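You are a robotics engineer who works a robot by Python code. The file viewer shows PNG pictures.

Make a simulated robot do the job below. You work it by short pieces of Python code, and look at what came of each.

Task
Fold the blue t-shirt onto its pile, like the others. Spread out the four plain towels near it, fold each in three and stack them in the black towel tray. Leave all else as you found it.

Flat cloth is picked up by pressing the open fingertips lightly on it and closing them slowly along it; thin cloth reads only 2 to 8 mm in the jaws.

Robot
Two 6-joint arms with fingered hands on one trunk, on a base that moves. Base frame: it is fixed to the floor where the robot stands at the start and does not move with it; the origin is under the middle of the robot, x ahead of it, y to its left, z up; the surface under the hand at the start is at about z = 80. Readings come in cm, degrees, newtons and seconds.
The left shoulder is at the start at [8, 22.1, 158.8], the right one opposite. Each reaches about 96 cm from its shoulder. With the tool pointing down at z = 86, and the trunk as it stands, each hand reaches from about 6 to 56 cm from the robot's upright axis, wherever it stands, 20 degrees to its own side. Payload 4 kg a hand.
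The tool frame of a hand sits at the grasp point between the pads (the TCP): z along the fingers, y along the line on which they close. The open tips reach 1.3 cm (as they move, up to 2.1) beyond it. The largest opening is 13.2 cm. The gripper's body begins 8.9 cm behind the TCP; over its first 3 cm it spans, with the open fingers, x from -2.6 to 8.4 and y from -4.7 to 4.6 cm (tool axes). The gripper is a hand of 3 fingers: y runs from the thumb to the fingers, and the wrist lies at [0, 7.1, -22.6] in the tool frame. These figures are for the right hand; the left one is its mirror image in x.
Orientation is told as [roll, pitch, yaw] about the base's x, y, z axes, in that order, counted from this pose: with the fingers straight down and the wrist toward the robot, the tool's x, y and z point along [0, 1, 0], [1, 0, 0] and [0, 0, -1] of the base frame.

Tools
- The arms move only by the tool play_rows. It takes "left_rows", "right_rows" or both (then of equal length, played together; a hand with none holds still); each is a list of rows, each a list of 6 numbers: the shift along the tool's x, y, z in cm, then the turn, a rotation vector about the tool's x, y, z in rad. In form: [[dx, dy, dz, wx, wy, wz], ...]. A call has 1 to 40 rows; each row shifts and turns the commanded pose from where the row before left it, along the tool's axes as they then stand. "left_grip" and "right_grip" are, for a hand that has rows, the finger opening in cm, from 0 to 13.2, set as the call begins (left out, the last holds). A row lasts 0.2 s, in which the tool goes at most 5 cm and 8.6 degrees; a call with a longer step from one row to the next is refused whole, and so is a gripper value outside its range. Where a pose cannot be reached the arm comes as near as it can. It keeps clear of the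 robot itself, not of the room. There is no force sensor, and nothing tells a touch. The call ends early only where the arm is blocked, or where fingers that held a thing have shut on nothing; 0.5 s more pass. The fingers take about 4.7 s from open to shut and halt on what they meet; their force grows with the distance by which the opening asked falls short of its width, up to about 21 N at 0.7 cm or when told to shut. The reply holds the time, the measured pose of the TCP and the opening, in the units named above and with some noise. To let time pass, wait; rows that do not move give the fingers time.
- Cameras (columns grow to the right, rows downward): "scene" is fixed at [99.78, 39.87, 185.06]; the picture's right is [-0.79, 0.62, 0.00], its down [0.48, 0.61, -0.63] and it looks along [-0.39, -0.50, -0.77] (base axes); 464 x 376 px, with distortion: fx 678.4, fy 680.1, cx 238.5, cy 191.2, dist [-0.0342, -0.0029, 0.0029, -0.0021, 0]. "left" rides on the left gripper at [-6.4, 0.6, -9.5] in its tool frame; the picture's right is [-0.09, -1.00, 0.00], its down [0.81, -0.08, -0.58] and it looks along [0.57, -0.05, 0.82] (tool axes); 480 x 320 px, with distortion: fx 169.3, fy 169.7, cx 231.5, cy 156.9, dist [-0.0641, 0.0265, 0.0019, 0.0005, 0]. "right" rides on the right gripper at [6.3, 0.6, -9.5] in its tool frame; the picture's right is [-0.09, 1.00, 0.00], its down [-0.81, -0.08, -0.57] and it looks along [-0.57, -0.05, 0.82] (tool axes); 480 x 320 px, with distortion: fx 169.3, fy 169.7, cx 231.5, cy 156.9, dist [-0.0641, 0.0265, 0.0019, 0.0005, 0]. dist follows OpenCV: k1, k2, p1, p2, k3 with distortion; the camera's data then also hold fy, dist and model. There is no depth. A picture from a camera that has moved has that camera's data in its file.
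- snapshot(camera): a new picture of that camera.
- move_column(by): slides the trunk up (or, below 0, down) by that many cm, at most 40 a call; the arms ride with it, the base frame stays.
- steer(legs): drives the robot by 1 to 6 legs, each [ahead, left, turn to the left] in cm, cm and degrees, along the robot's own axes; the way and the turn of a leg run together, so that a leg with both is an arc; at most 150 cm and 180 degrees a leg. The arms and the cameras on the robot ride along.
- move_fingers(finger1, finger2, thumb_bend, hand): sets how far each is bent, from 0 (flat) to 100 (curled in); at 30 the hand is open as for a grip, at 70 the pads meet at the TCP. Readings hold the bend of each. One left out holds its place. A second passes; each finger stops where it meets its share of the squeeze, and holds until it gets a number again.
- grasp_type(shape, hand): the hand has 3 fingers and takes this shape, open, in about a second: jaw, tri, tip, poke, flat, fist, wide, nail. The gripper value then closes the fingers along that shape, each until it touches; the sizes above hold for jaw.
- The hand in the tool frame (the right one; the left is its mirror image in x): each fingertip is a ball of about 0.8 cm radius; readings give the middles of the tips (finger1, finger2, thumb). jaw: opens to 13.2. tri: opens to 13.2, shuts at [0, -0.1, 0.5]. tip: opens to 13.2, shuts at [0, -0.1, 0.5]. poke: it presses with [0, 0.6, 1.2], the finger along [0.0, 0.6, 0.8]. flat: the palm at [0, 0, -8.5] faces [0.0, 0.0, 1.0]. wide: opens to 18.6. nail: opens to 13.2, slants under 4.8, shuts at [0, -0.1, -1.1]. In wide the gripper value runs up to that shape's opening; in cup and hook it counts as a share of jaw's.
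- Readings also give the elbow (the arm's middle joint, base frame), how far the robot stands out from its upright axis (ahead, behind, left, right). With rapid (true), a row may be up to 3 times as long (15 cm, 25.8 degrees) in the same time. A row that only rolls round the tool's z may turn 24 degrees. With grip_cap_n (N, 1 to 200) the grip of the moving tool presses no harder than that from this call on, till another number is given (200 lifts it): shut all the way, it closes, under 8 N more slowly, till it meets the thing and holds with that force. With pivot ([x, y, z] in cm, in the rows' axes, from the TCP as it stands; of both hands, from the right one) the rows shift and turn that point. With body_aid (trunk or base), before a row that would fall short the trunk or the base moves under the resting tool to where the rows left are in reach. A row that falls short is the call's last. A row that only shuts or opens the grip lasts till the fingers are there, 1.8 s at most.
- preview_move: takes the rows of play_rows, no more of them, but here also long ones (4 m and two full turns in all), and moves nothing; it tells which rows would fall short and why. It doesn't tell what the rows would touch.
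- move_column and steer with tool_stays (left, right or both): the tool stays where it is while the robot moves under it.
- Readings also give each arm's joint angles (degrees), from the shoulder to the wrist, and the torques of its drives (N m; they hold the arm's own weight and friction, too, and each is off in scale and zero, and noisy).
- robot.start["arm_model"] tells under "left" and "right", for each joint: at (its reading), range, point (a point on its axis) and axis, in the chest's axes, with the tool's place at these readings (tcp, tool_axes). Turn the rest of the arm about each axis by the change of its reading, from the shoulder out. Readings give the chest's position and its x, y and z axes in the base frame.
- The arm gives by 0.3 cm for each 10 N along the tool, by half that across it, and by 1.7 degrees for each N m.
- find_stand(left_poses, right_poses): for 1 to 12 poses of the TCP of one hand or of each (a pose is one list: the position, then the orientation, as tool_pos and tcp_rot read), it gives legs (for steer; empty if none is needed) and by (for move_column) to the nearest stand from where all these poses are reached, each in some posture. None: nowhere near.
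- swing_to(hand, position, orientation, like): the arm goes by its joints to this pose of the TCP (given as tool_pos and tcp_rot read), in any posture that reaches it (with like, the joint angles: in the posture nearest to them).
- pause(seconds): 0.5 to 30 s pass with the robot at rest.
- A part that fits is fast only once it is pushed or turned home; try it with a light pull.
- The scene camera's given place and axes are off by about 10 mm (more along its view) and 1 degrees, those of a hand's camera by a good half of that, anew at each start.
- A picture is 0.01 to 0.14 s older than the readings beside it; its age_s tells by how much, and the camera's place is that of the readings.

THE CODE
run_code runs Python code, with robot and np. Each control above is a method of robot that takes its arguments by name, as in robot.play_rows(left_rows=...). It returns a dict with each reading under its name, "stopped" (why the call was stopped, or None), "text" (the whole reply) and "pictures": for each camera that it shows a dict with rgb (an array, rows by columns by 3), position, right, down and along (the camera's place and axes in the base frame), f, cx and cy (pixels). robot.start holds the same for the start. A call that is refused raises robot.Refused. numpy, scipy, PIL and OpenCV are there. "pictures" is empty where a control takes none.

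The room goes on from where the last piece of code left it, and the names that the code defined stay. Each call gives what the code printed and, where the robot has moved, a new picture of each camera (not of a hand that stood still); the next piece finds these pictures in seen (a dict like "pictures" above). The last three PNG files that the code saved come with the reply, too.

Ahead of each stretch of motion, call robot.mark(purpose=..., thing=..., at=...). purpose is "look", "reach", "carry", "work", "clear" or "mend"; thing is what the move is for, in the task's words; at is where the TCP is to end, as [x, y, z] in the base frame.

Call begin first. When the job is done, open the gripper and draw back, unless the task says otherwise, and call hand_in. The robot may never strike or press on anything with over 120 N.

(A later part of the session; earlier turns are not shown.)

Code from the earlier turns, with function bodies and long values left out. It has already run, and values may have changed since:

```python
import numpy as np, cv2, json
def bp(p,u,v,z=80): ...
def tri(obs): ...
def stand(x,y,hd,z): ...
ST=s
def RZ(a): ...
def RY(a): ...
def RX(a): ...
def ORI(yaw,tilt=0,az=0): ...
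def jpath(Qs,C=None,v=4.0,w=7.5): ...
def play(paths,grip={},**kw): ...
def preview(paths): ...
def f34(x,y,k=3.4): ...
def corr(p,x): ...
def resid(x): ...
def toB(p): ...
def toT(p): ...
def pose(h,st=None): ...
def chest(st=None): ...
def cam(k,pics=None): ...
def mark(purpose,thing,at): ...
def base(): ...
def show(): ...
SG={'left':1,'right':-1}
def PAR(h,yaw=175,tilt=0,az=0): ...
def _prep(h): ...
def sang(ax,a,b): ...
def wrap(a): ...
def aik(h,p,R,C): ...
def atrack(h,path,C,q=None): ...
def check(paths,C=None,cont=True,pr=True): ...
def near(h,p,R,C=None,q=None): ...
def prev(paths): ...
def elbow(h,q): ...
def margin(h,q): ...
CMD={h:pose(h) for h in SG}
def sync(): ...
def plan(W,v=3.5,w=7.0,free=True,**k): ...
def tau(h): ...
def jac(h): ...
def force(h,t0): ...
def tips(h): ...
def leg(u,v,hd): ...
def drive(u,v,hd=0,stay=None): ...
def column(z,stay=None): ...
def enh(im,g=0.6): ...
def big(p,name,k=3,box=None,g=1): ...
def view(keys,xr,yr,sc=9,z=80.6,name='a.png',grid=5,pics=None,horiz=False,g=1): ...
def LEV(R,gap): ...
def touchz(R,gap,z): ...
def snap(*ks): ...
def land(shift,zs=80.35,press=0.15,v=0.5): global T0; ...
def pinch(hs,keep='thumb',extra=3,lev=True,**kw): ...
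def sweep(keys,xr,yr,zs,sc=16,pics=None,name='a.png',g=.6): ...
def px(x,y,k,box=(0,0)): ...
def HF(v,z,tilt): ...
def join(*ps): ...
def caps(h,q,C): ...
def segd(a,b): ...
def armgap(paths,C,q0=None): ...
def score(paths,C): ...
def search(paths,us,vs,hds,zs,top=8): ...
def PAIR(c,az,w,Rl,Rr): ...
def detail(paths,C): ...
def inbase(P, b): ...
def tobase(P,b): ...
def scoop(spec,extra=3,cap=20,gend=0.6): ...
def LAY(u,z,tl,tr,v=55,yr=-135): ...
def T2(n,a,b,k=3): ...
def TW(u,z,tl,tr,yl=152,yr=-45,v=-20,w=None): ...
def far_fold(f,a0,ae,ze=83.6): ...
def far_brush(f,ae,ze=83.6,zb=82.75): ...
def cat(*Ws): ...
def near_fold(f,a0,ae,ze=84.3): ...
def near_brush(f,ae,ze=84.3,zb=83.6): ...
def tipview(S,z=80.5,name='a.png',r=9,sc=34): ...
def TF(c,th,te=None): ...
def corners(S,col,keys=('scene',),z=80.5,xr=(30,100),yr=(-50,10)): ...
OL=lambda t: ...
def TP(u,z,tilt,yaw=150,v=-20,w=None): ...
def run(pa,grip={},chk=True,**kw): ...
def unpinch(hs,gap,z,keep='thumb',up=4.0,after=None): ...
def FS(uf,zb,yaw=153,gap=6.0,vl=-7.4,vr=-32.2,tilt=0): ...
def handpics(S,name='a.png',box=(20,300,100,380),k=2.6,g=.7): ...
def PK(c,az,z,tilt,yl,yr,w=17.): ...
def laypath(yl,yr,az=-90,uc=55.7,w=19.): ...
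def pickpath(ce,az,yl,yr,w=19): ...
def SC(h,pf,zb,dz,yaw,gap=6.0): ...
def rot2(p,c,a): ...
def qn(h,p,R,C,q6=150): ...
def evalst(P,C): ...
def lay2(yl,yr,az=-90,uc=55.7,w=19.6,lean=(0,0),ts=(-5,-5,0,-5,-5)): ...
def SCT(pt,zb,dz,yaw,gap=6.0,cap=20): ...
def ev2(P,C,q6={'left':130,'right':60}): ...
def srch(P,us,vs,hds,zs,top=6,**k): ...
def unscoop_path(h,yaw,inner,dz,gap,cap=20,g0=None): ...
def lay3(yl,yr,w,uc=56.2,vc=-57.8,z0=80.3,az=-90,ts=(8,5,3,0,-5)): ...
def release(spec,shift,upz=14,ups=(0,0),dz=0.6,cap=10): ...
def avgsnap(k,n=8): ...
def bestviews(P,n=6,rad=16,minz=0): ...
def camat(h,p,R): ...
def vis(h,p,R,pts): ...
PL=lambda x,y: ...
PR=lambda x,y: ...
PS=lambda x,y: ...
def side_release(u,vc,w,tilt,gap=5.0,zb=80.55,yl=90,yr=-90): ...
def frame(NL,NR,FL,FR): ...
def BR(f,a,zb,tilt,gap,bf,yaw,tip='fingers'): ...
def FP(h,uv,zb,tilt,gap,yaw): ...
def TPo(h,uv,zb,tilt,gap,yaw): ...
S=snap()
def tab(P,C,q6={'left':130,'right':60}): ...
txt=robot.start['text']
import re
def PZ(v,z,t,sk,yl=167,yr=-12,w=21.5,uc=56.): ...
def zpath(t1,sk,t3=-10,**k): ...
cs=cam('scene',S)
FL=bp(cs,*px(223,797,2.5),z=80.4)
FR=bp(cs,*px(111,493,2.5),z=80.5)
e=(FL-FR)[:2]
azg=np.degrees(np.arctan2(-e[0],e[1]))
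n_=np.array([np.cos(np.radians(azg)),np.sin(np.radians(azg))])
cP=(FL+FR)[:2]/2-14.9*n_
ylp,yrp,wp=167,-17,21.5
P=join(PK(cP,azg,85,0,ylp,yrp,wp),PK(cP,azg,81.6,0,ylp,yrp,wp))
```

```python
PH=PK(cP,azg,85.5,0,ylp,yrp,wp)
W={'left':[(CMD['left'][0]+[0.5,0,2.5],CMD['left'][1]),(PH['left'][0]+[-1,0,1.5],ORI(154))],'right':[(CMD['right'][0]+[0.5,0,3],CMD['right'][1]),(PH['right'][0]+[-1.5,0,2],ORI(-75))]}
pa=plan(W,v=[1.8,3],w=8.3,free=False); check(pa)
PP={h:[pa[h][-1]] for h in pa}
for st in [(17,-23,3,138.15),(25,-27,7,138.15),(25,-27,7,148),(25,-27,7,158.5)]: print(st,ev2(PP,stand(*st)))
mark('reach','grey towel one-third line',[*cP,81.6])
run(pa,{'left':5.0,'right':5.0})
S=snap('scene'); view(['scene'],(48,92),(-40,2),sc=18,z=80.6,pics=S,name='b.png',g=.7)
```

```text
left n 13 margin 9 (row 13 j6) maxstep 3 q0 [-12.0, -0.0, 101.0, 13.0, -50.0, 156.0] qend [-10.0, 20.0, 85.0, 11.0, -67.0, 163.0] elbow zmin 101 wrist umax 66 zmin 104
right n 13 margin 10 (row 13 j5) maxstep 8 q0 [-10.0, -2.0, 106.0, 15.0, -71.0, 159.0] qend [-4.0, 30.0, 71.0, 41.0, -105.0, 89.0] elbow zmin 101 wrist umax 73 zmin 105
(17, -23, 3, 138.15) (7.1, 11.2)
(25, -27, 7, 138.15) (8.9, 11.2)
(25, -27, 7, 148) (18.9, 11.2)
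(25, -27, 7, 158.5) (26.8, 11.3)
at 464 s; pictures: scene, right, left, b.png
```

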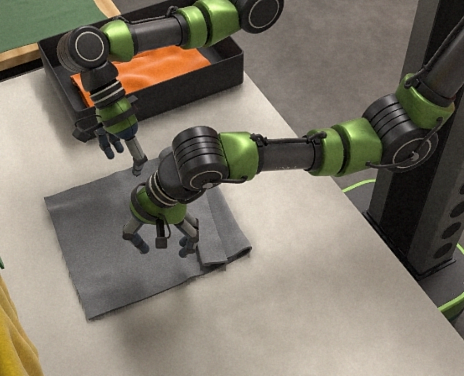

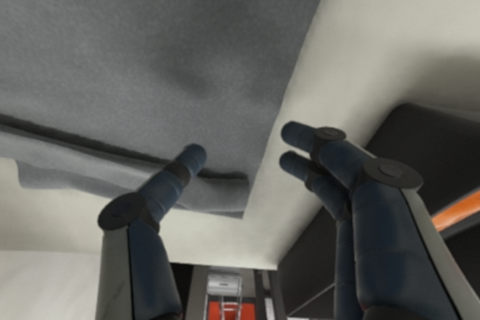

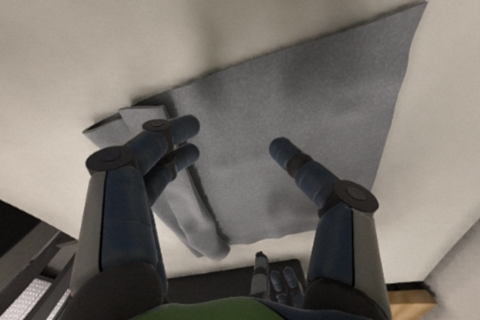

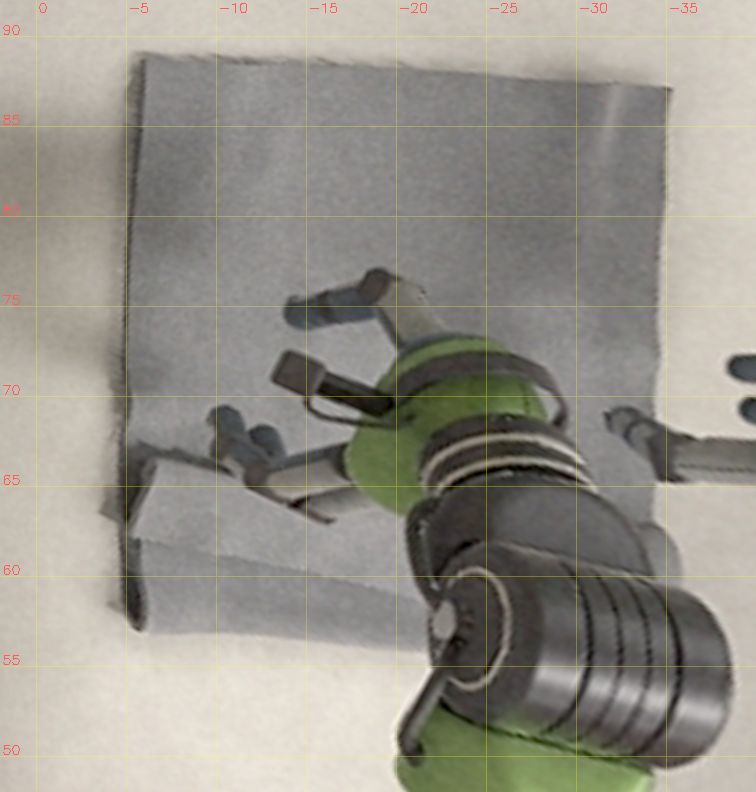

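```python
drive(25,-27,7,stay='both'); column(158.5,stay='both'); show()
ylp,yrp=166,-13
PH=PK(cP,azg,84.0,0,ylp,yrp,wp)
pa=plan(join(PH),v=2,w=9); check(pa); print(ev2(join(PK(cP,azg,81.6,0,ylp,yrp,wp)),chest()))
run(pa)
S=snap('left','right'); tipview(S,r=16,sc=20)
```

```text
t 472.4 stopped None base(T) [ 25.3 -27.1   6.8] chest z 158.46
  left [72.52 -9.1  87.08] z [ 0.01 -0.   -1.  ] y [-0.9   0.43 -0.01] gap 5.06 q [-10.0, -1.0, 78.0, 22.0, -41.0, 145.0]
  right [ 70.9  -30.68  87.54] z [ 0.  0. -1.] y [ 0.26 -0.97  0.  ] gap 4.99 q [-9.0, 3.0, 75.0, 41.0, -80.0, 83.0]
left n 9 margin 14 (row 9 j6) maxstep 2 q0 [-10.0, -1.0, 78.0, 22.0, -41.0, 145.0] qend [-12.0, 3.0, 68.0, 15.0, -33.0, 158.0] elbow zmin 121 wrist umax 67 zmin 107
right n 9 margin 17 (row 9 j5) maxstep 7 q0 [-9.0, 3.0, 74.0, 41.0, -80.0, 82.0] qend [-12.0, 21.0, 43.0, 22.0, -98.0, 32.0] elbow zmin 121 wrist umax 79 zmin 107
(10.8, 8.7)
at 475 s; pictures: scene, right, left, a.png
```

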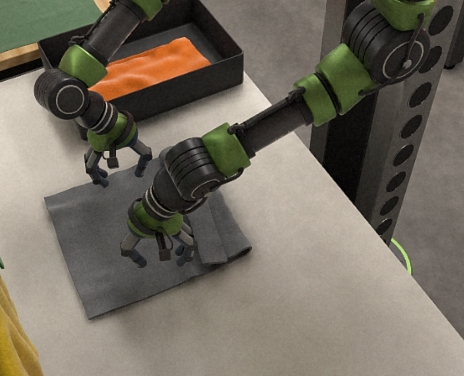

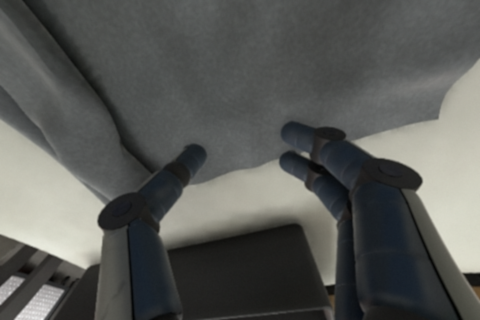

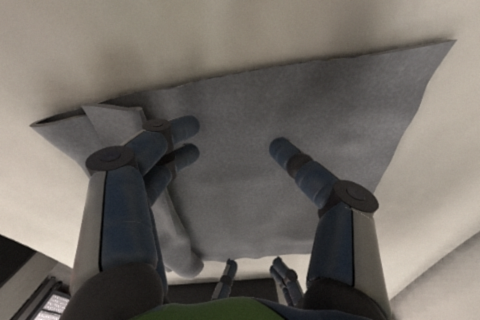

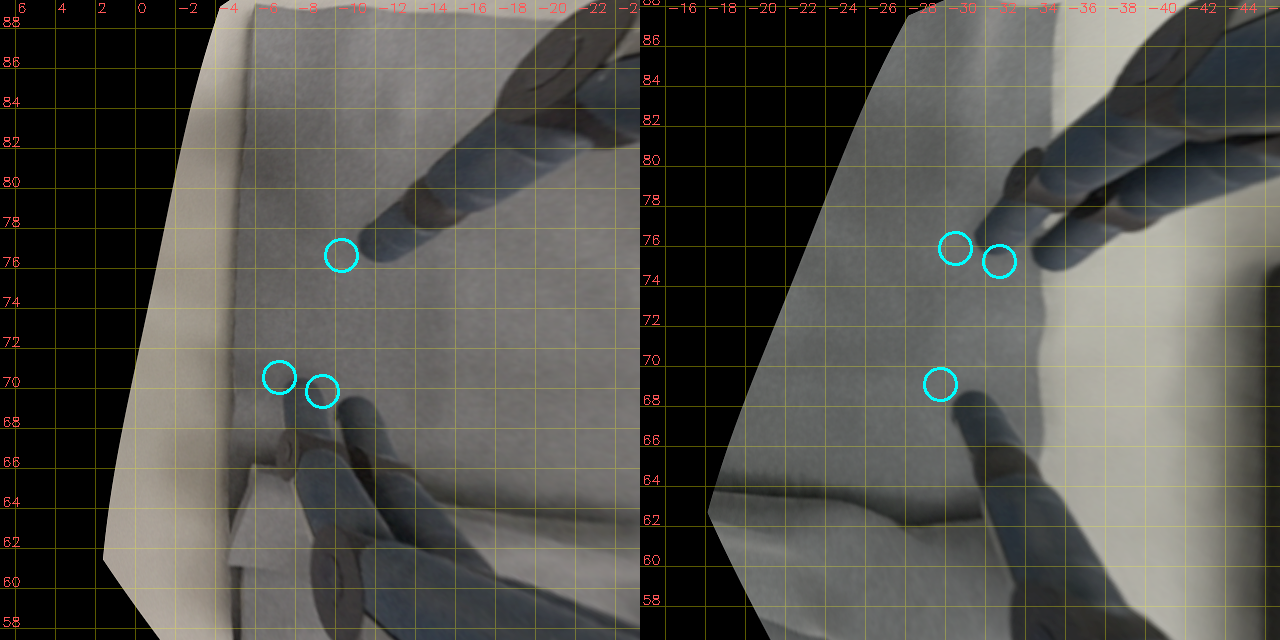

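```python
land({'left':(0.5,0.2),'right':(0.2,-0.2)},zs=80.5,press=0.28)
mark('work','grey towel: pinch it on the one-third line',[*cP,81.7])
pinch(['left','right'],keep='none')
W={h:[(CMD[h][0]+[0,-SG[h]*0.25,7],RY(-6)@CMD[h][1])] for h in SG}
mark('work','grey towel: lift it on the one-third line',[*cP,88.7])
run(plan(W,v=2,free=False)); show()
S=snap(); handpics(S,box=(0,300,60,420),k=2.2,g=.6); big(S['scene'],'s.png',2.5)
```

```text
left cmd [73.92 -9.05 81.49] meas [73.93 -9.01 81.66] F [-3.4  0.7  8.1] tips z [81.12 81.19 81.19]
right cmd [ 72.51 -30.93  81.52] meas [ 72.51 -30.92  81.69] F [-1.2  0.2  3.3] tips z [81.22 81.19 81.3 ]
left gap 0.22 bend [70.0, 70.0, 68.0] pos [73.96 -9.04 81.7 ] F [-4.4  0.3 10.5]
right gap 0.17 bend [70.0, 71.0, 69.0] pos [ 72.57 -30.89  81.74] F [0.5 0.2 1.8]
t 484.9 stopped None base(T) [ 25.3 -27.1   6.8] chest z 158.46
  left [73.91 -9.27 88.6 ] z [ 0.1   0.   -0.99] y [-0.95  0.29 -0.1 ] gap 0.22 q [-12.0, -3.0, 82.0, 13.0, -34.0, 160.0]
  right [ 72.49 -30.66  88.58] z [ 0.1   0.   -0.99] y [ 0.96 -0.27  0.1 ] gap 0.12 q [-14.0, 11.0, 67.0, 22.0, -105.0, 36.0]
at 485 s; pictures: scene, right, left, a.png, s.png
```

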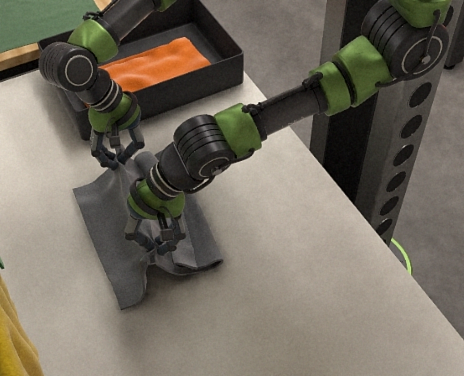

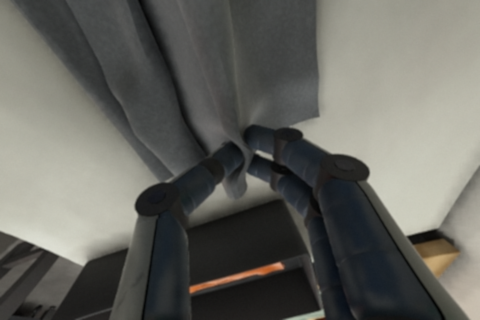

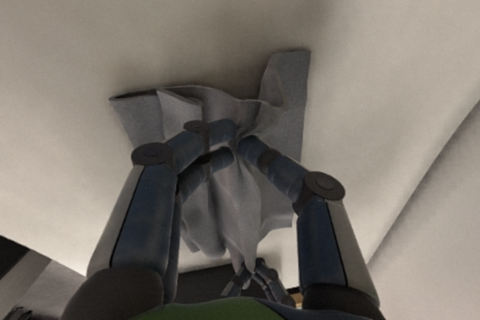

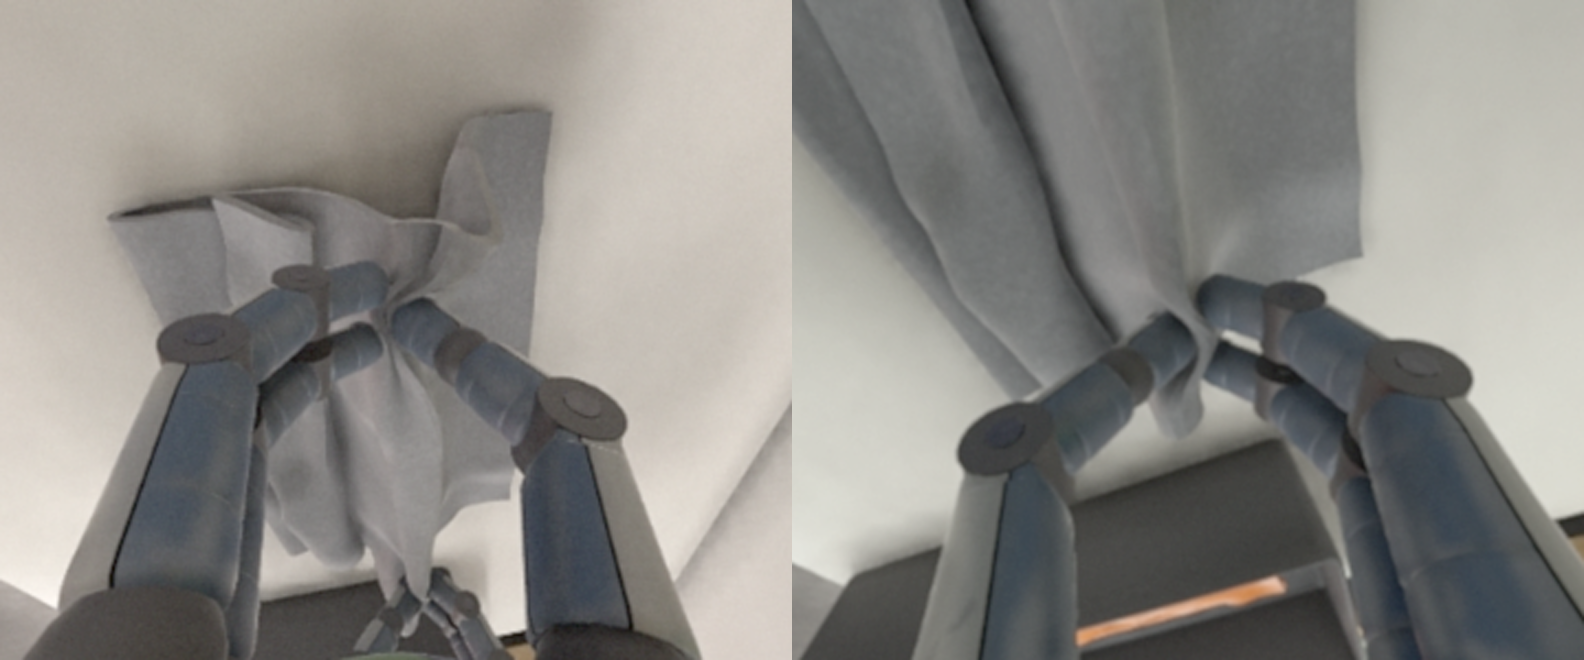

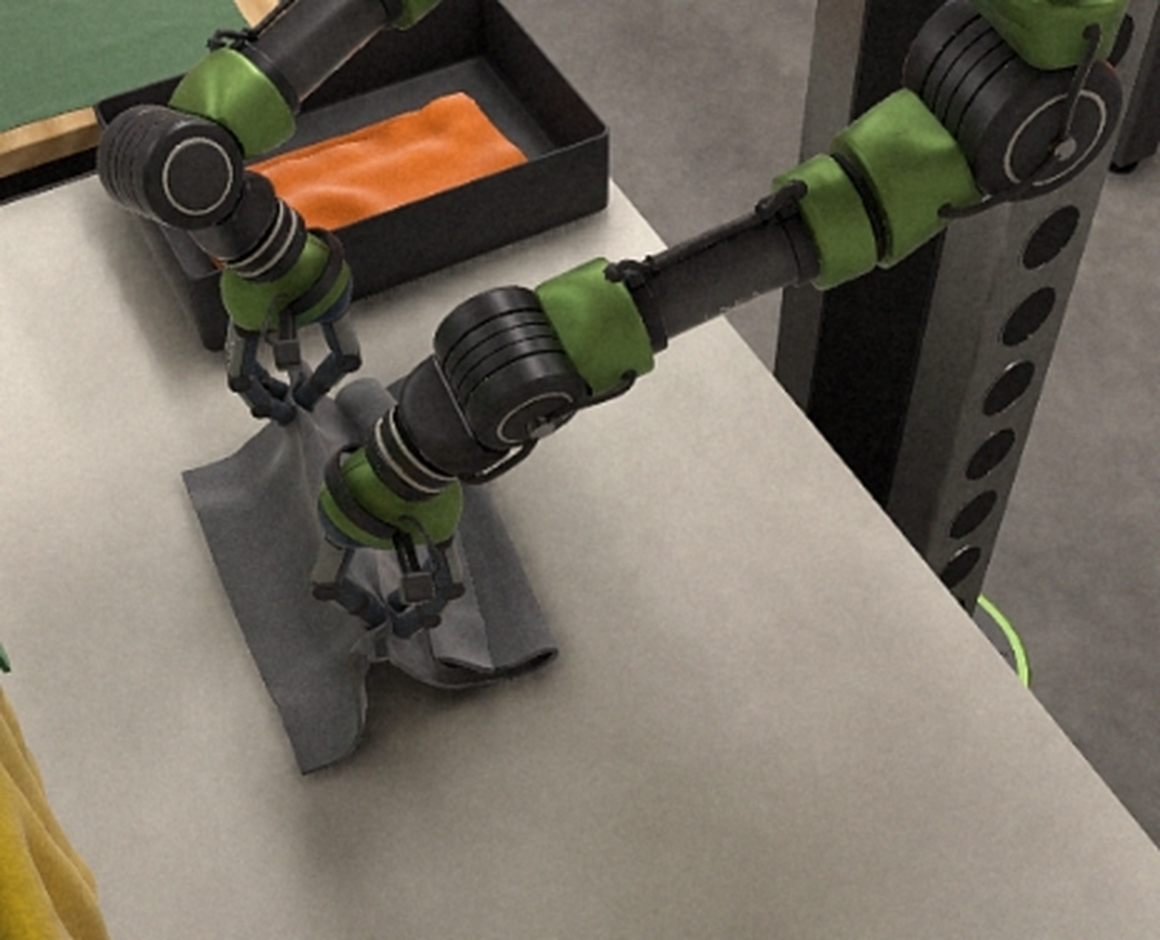

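```python
TS=(15,-34,-42); wp=21.4
H=PZ(-64,119.5,16,16,yl=168,yr=-22,w=wp)
Hc=inbase(tobase(H,TS),base())
W=join(PK((72,-20),-16,99,16,167,-16,wp),PK((72.5,-20),-30,110,24,168,-20,wp),Hc)
pa=plan(W,v=3.5,free=False); check(pa); print(armgap(pa,chest()),Hc['left'][0],Hc['right'][0])
mark('work','grey towel: lift it on the one-third line',Hc['left'][0]*.5+Hc['right'][0]*.5)
run(pa); show()
S=snap(); handpics(S,box=(0,320,40,440),k=2,g=.6); big(S['scene'],'s.png',2.5,g=.7)
```

```text
left n 12 margin 13 (row 0 j6) maxstep 8 q0 [-12.0, -3.0, 81.0, 13.0, -34.0, 159.0] qend [0.0, 15.0, 110.0, 45.0, -88.0, 131.0] elbow zmin 121 wrist umax 73 zmin 110
right n 12 margin 4 (row 8 j5) maxstep 10 q0 [-13.0, 12.0, 66.0, 21.0, -105.0, 36.0] qend [-26.0, -0.0, 133.0, 30.0, -106.0, 106.0] elbow zmin 121 wrist umax 77 zmin 112
8.610285125213078 [ 81.97821933  -8.05306678 119.5       ] [ 67.86821888 -24.14243866 119.5       ]
t 488.0 stopped None base(T) [ 25.3 -27.1   6.8] chest z 158.46
  left [ 81.88  -8.   119.56] z [ 0.21 -0.18 -0.96] y [-0.57  0.77 -0.27] gap 0.24 q [1.0, 14.0, 111.0, 45.0, -88.0, 132.0]
  right [ 67.78 -24.16 119.59] z [ 0.38  0.02 -0.92] y [ 0.39 -0.91  0.14] gap 0.12 q [-26.0, -1.0, 134.0, 30.0, -106.0, 106.0]
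at 488 s; pictures: scene, right, left, a.png, s.png
```

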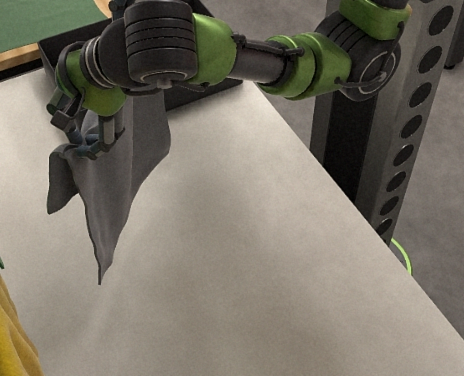

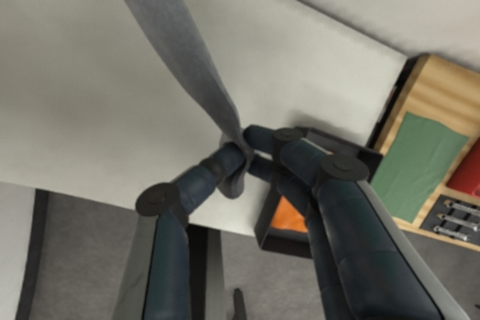

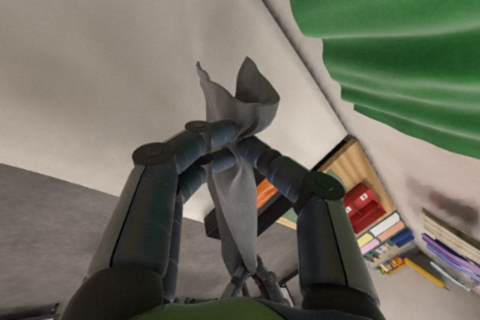

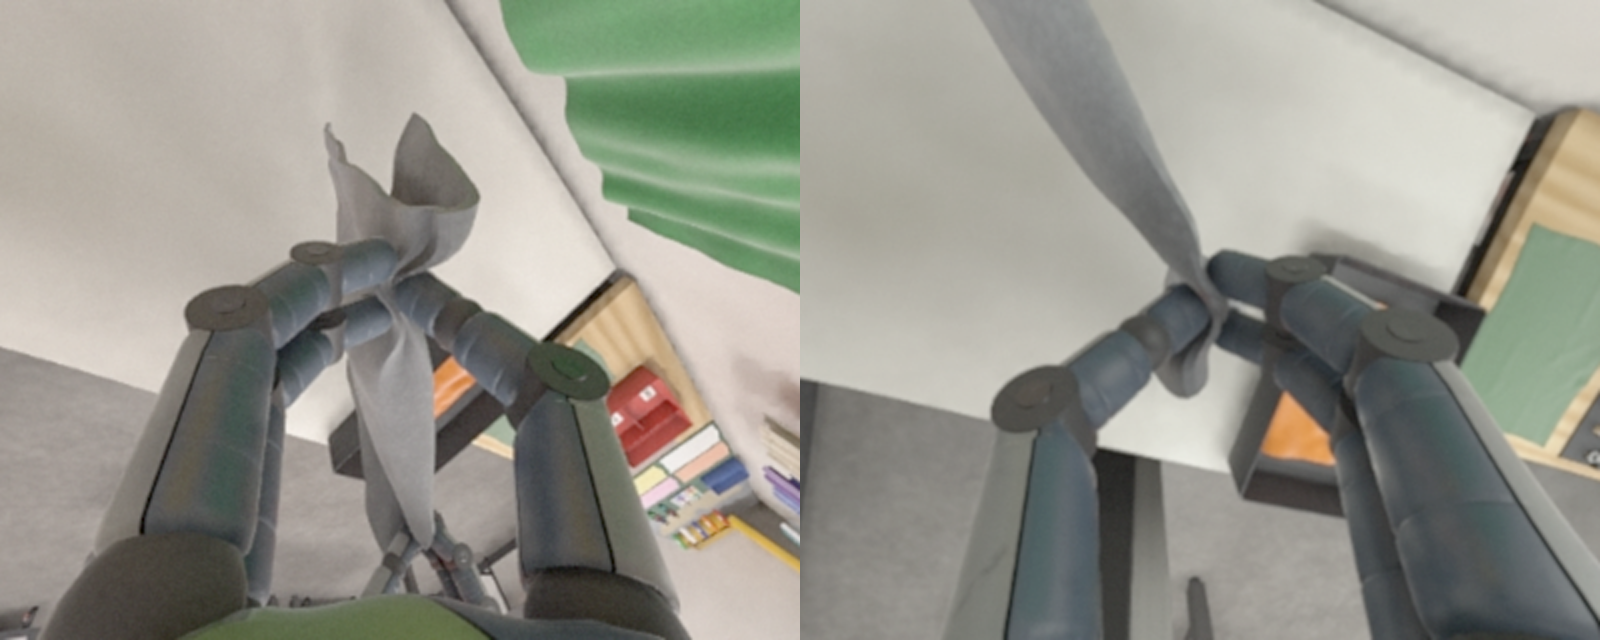

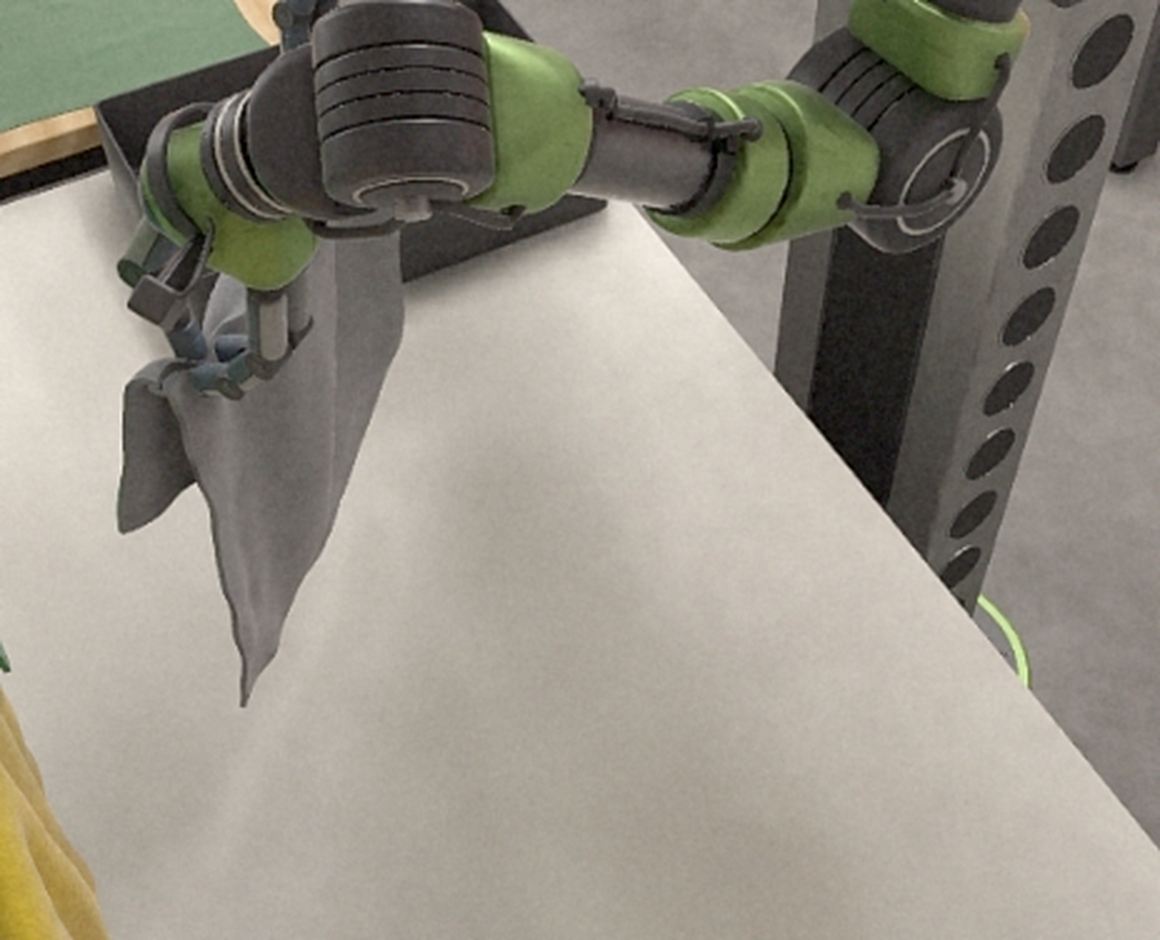

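```python
def obs(S,kh=2,bh=(40,0),ks=2.5,bs=(0,0),off=800):
    cl,cr,cs=[cam(k,S) if k in S else None for k in ('left','right','scene')]
    return (lambda x,y:(cl,*px(x,y,kh,bh))),(lambda x,y:(cr,*px(x-off,y,kh,bh))),(lambda x,y:(cs,*px(x,y,ks,bs)))
PL,PR,PS=obs(S)
pl_,pr_=pose('left')[0],pose('right')[0]; eL=(pl_-pr_); eL[2]=0; eL/=np.linalg.norm(eL); eF=np.array([eL[1],-eL[0],0])
for n,o in [('long',[PL(328,123),PS(243,706)]),('short',[PL(414,114),PS(121,532)]),('bulge',[PL(478,197),PS(126,386)])]:
    X,e=tri(o); d=X-pl_; print(n,X.round(1),'F %.1f out %.1f dz %.1f'%(d@eF,d@eL,d[2]),e)
mark('carry','grey towel to the tray',[56,-64,119.5])
drive(*TS); show()
S=snap(); handpics(S,box=(0,320,40,440),k=2,g=.6); big(S['scene'],'s.png',5,box=(20,0,270,180),g=.7)
```

```text
long [85.7 -7.5 87.9] F 2.6 out 2.9 dz -31.7 [array([-1.5,  1.3]), array([-2.7,  0.5])]
short [ 88.9  -8.1 108.5] F 5.4 out 4.5 dz -11.1 [array([-0.7,  0.3]), array([-0.6, -0.1])]
bulge [ 86.2  -7.8 119.8] F 3.2 out 3.0 dz 0.2 [array([-2.6,  0.1]), array([-1.2, -0.6])]
t 491.4 stopped None base(T) [ 14.6 -34.4 -41.3] chest z 158.46
  left [ 66.92 -64.07 119.5 ] z [ 0.   -0.28 -0.96] y [ 0.2   0.94 -0.27] gap 0.22 q [1.0, 14.0, 111.0, 45.0, -88.0, 132.0]
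  right [ 45.48 -64.21 119.55] z [ 0.27 -0.27 -0.92] y [-0.42 -0.9   0.14] gap 0.1 q [-26.0, -1.0, 134.0, 30.0, -106.0, 106.0]
at 492 s; pictures: scene, right, left, a.png, s.png
```

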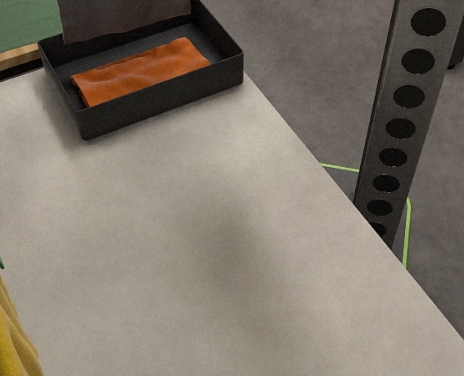

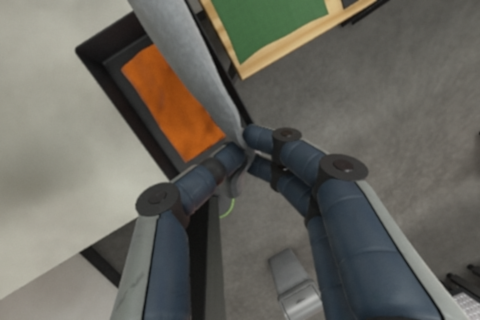

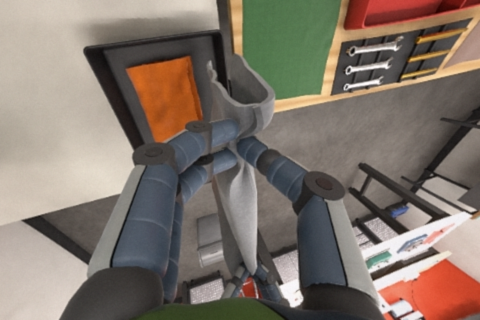

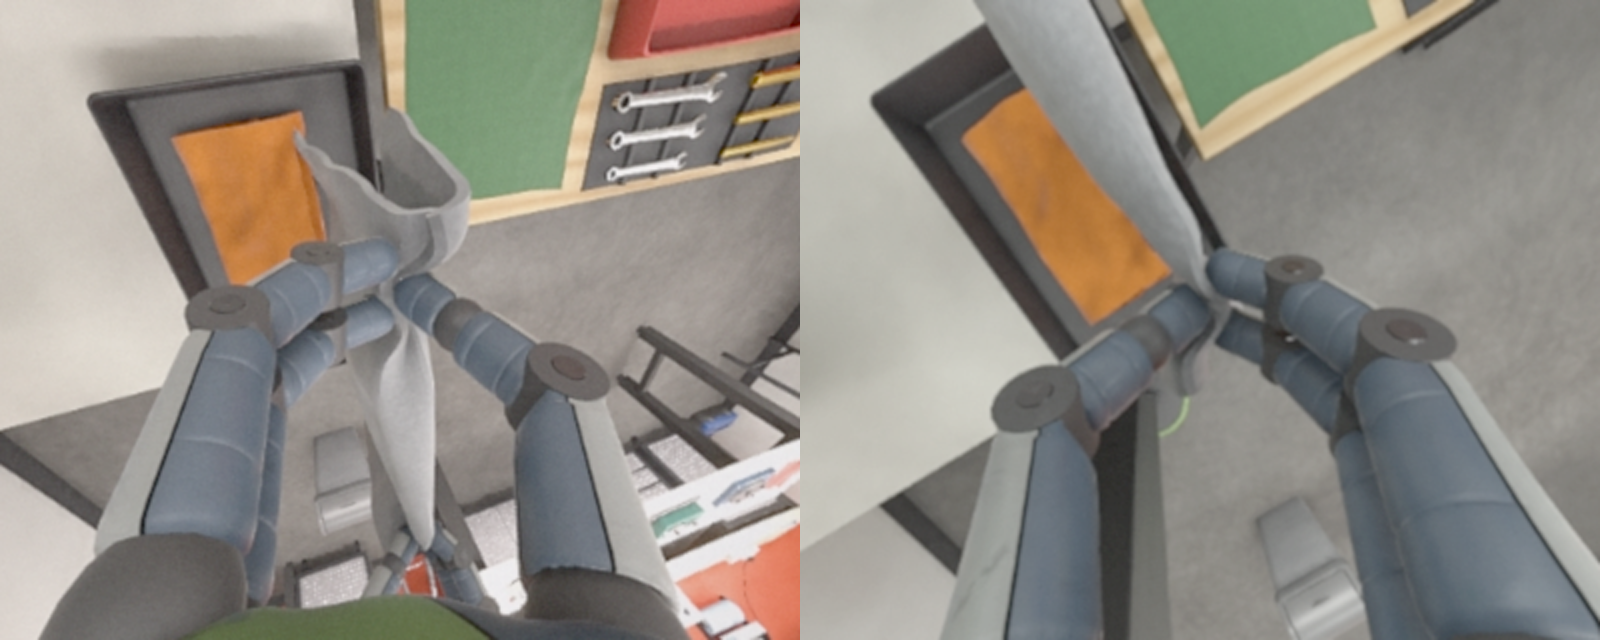

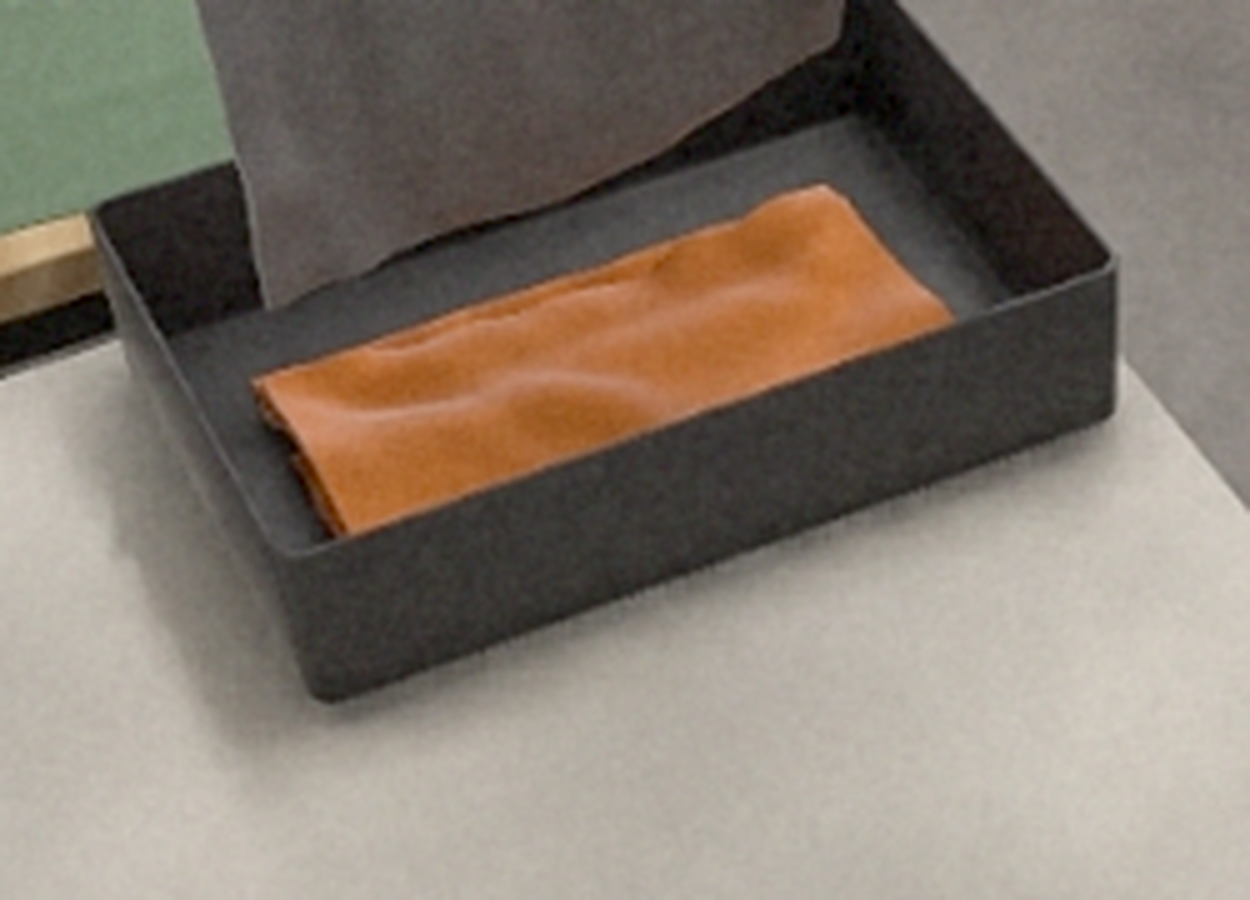

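```python
PL,PR,PS=obs(S,ks=5,bs=(20,0))
print('hem far',tri([PL(297,133),PS(270,310)]),'hem near',bp(*PS(838,42),z=88.3).round(1),'mid',bp(*PS(560,198),z=88.3).round(1))
print('orange far-right',tri([PL(302,113),PS(253,383)]))
W=join(*[PZ(v,z,t,s,yl=168,yr=y,w=wp,uc=56.2) for v,z,t,s,y in [(-64.3,115.6,12,13,-21),(-61.6,113.1,9,11,-20),(-58.3,109.8,5,8,-18),(-52.9,103.5,-4,3,-15),(-49.0,98.3,-15,0,-13)]])
pa=plan(W,v=[1.6,1.4,1.7,2,1.8]); check(pa)
mark('work','grey towel: lay the bottom third on the stack',[56.2,-49,98.3])
run(pa)
S=snap(); handpics(S,box=(0,320,40,440),k=2,g=.6); big(S['scene'],'s.png',5,box=(20,0,270,180),g=.7)
```

```text
hem far (array([ 69.45111443, -63.70241559,  86.50832654]), [array([-0.1, -1.1]), array([ 0.9, -0.3])]) hem near [ 40.2 -67.   88.3] mid [ 56.1 -62.6  88.3]
orange far-right (array([ 70.91123351, -64.98986729,  81.79572528]), [array([-0. , -0.2]), array([ 0.2, -0.1])])
left n 18 margin 26 (row 12 j5) maxstep 2 q0 [1.0, 14.0, 110.0, 45.0, -87.0, 131.0] qend [4.0, 5.0, 92.0, 24.0, -88.0, 118.0] elbow zmin 121 wrist umax 68 zmin 122
right n 18 margin 9 (row 0 j5) maxstep 4 q0 [-26.0, -0.0, 133.0, 30.0, -106.0, 106.0] qend [-33.0, -0.0, 92.0, 55.0, -90.0, 96.0] elbow zmin 121 wrist umax 44 zmin 118
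at 496 s; pictures: scene, right, left, a.png, s.png
```

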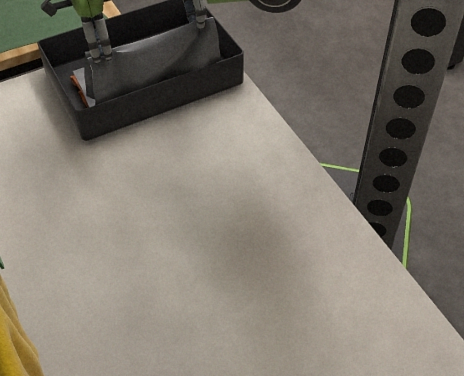

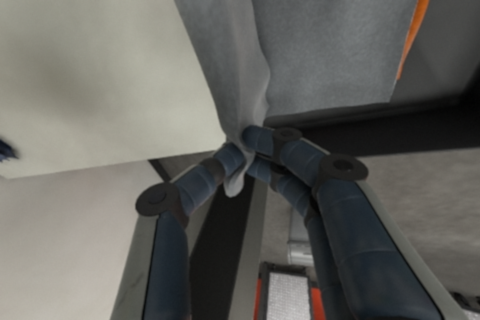

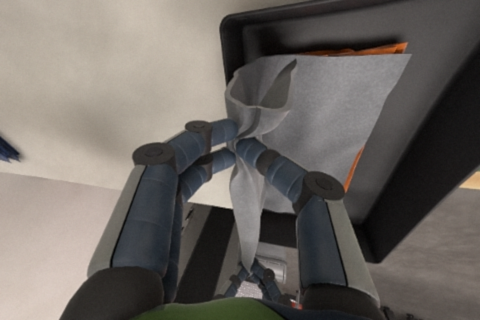

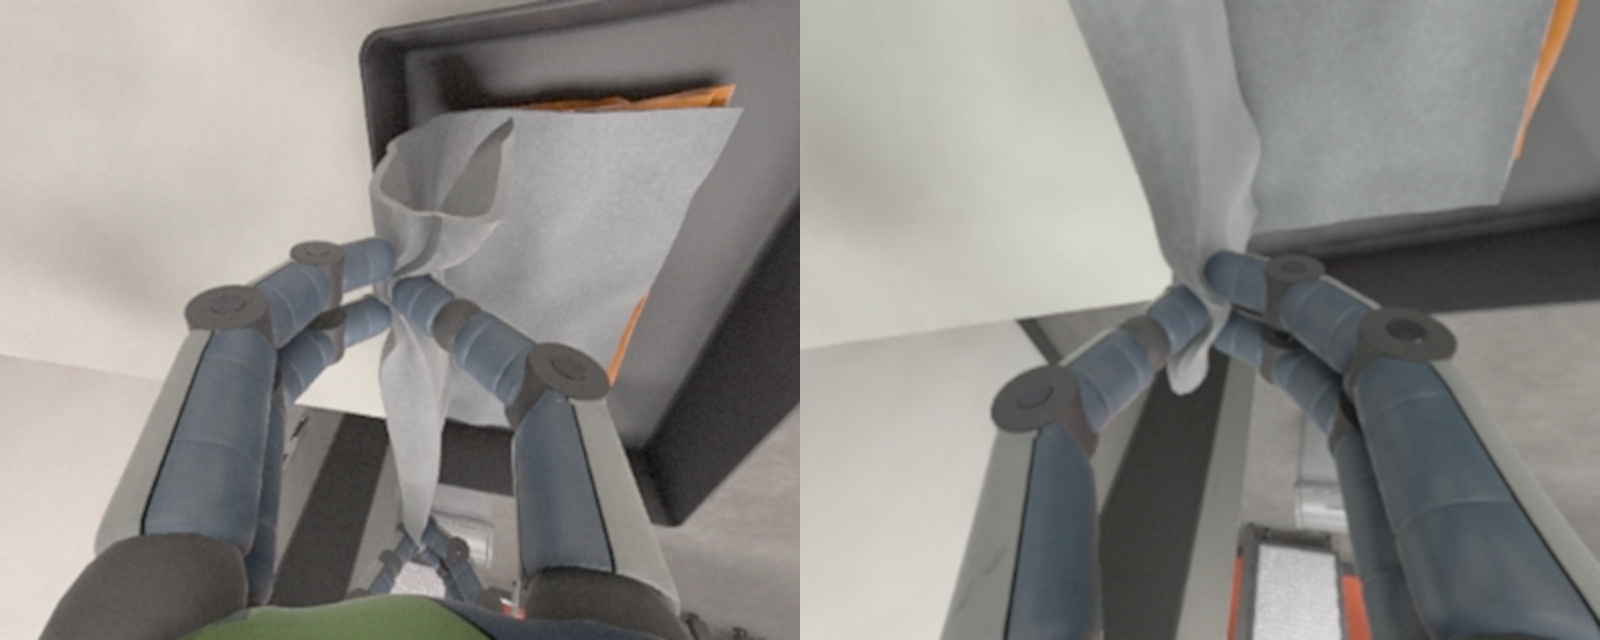

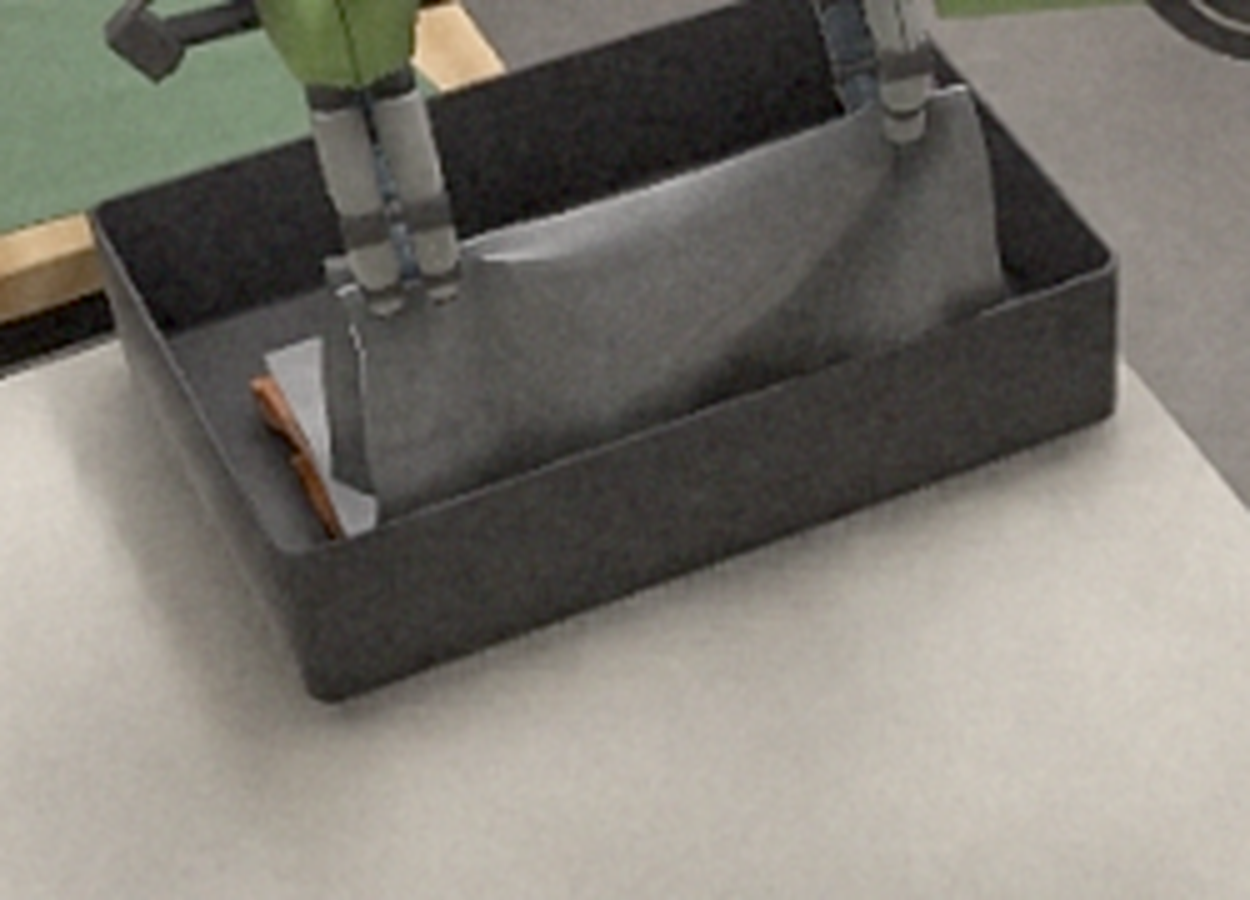

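```python
PL,PR,PS=obs(S,ks=5,bs=(20,0))
print('hem far',tri([PL(742,108),PS(265,355)]),'hem near',bp(*PR(1502,205),z=82.8).round(1))
print('short far',tri([PL(512,118),PS(333,478)]))
for z in (85,86.5): print('short near',bp(*PR(1250,247),z=z).round(1),bp(*PR(1260,150),z=z).round(1),bp(*PR(1223,0),z=z).round(1))
for z in (83,85): print('bend',bp(*PL(440,114),z=z).round(1),bp(*PL(385,152),z=z+3).round(1))
view(['left','right'],(33,79),(-75,-42),sc=18,z=83,pics=S,name='b.png',g=.7,horiz=True)
```

```text
hem far (array([ 70.00932651, -65.28233454,  82.86079531]), [array([ 0.4, -0.7]), array([ 0.2, -0.1])]) hem near [ 39.7 -64.   82.8]
short far (array([ 70.6842629 , -53.39278058,  85.41131081]), [array([ 0.1, -0.4]), array([ 0.2, -0.1])])
short near [ 40.9 -48.4  85. ] [ 47.2 -50.4  85. ] [ 54.6 -50.1  85. ]
short near [ 41.7 -48.7  86.5] [ 47.5 -50.6  86.5] [ 54.4 -50.3  86.5]
bend [ 70.9 -49.   83. ] [ 69.4 -46.   86. ]
bend [ 71.1 -49.3  85. ] [ 69.7 -46.5  88. ]
at 496 s; pictures: b.png
```

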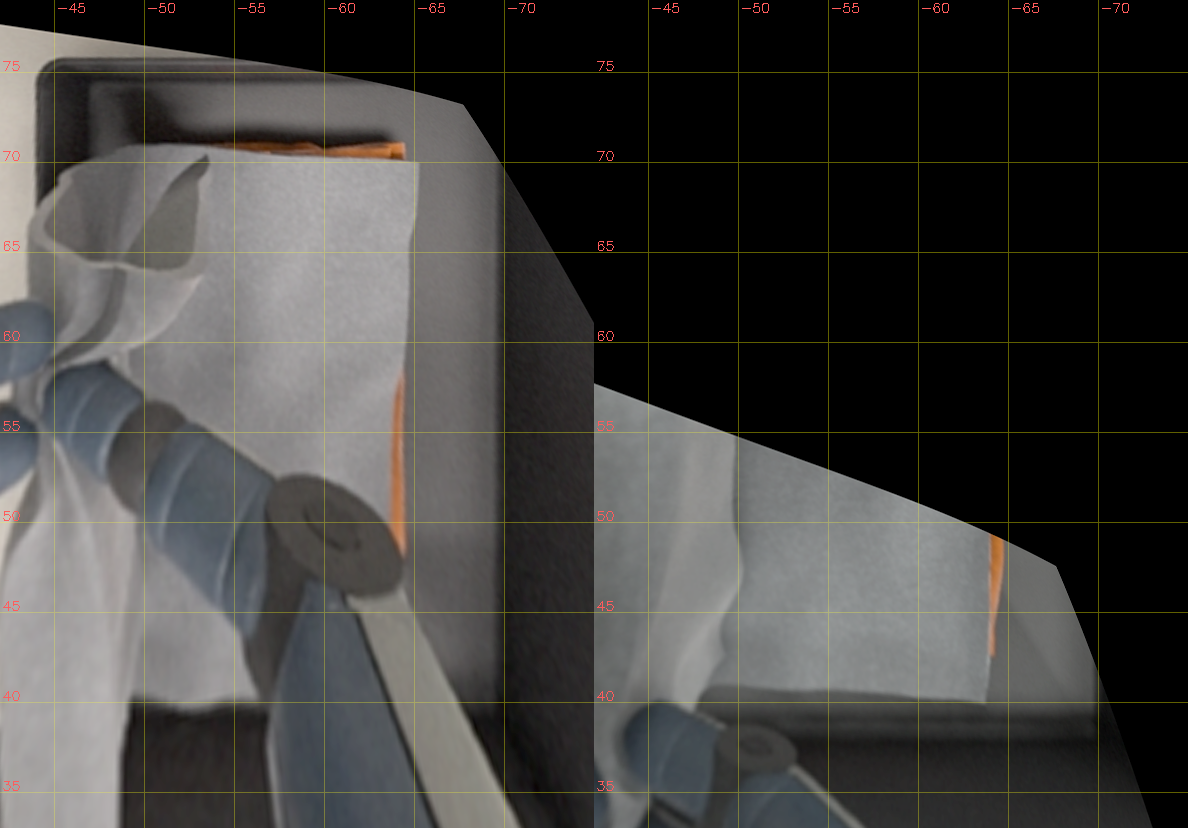

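```python
def PZ2(vl,vr,z,t,yl,yr,ul=66.9,ur=45.5,tr=None):
    return {'left':(np.array([ul,vl,z]),ORI(-90+yl,t,-90)),'right':(np.array([ur,vr,z]),ORI(-90+yr,t if tr is None else tr,-90))}
W=join(PZ2(-49.2,-49.4,97.0,-20,192,-10,tr=-15))
pa=plan(W,v=1,w=6,free=False); check(pa)
mark('work','grey towel: fold the doubled part over',[56.2,-49.3,97])
run(pa)
S=snap(); handpics(S,box=(0,320,40,440),k=2,g=.6); big(S['scene'],'s.png',5,box=(20,0,270,180),g=.7)
```

```text
left n 7 margin 27 (row 0 j5) maxstep 5 q0 [4.0, 5.0, 92.0, 24.0, -88.0, 118.0] qend [-1.0, 4.0, 91.0, 9.0, -76.0, 143.0] elbow zmin 121 wrist umax 68 zmin 121
right n 7 margin 24 (row 7 j5) maxstep 1 q0 [-33.0, 0.0, 92.0, 55.0, -90.0, 96.0] qend [-32.0, 1.0, 89.0, 55.0, -91.0, 92.0] elbow zmin 121 wrist umax 44 zmin 117
at 498 s; pictures: scene, right, left, a.png, s.png
```

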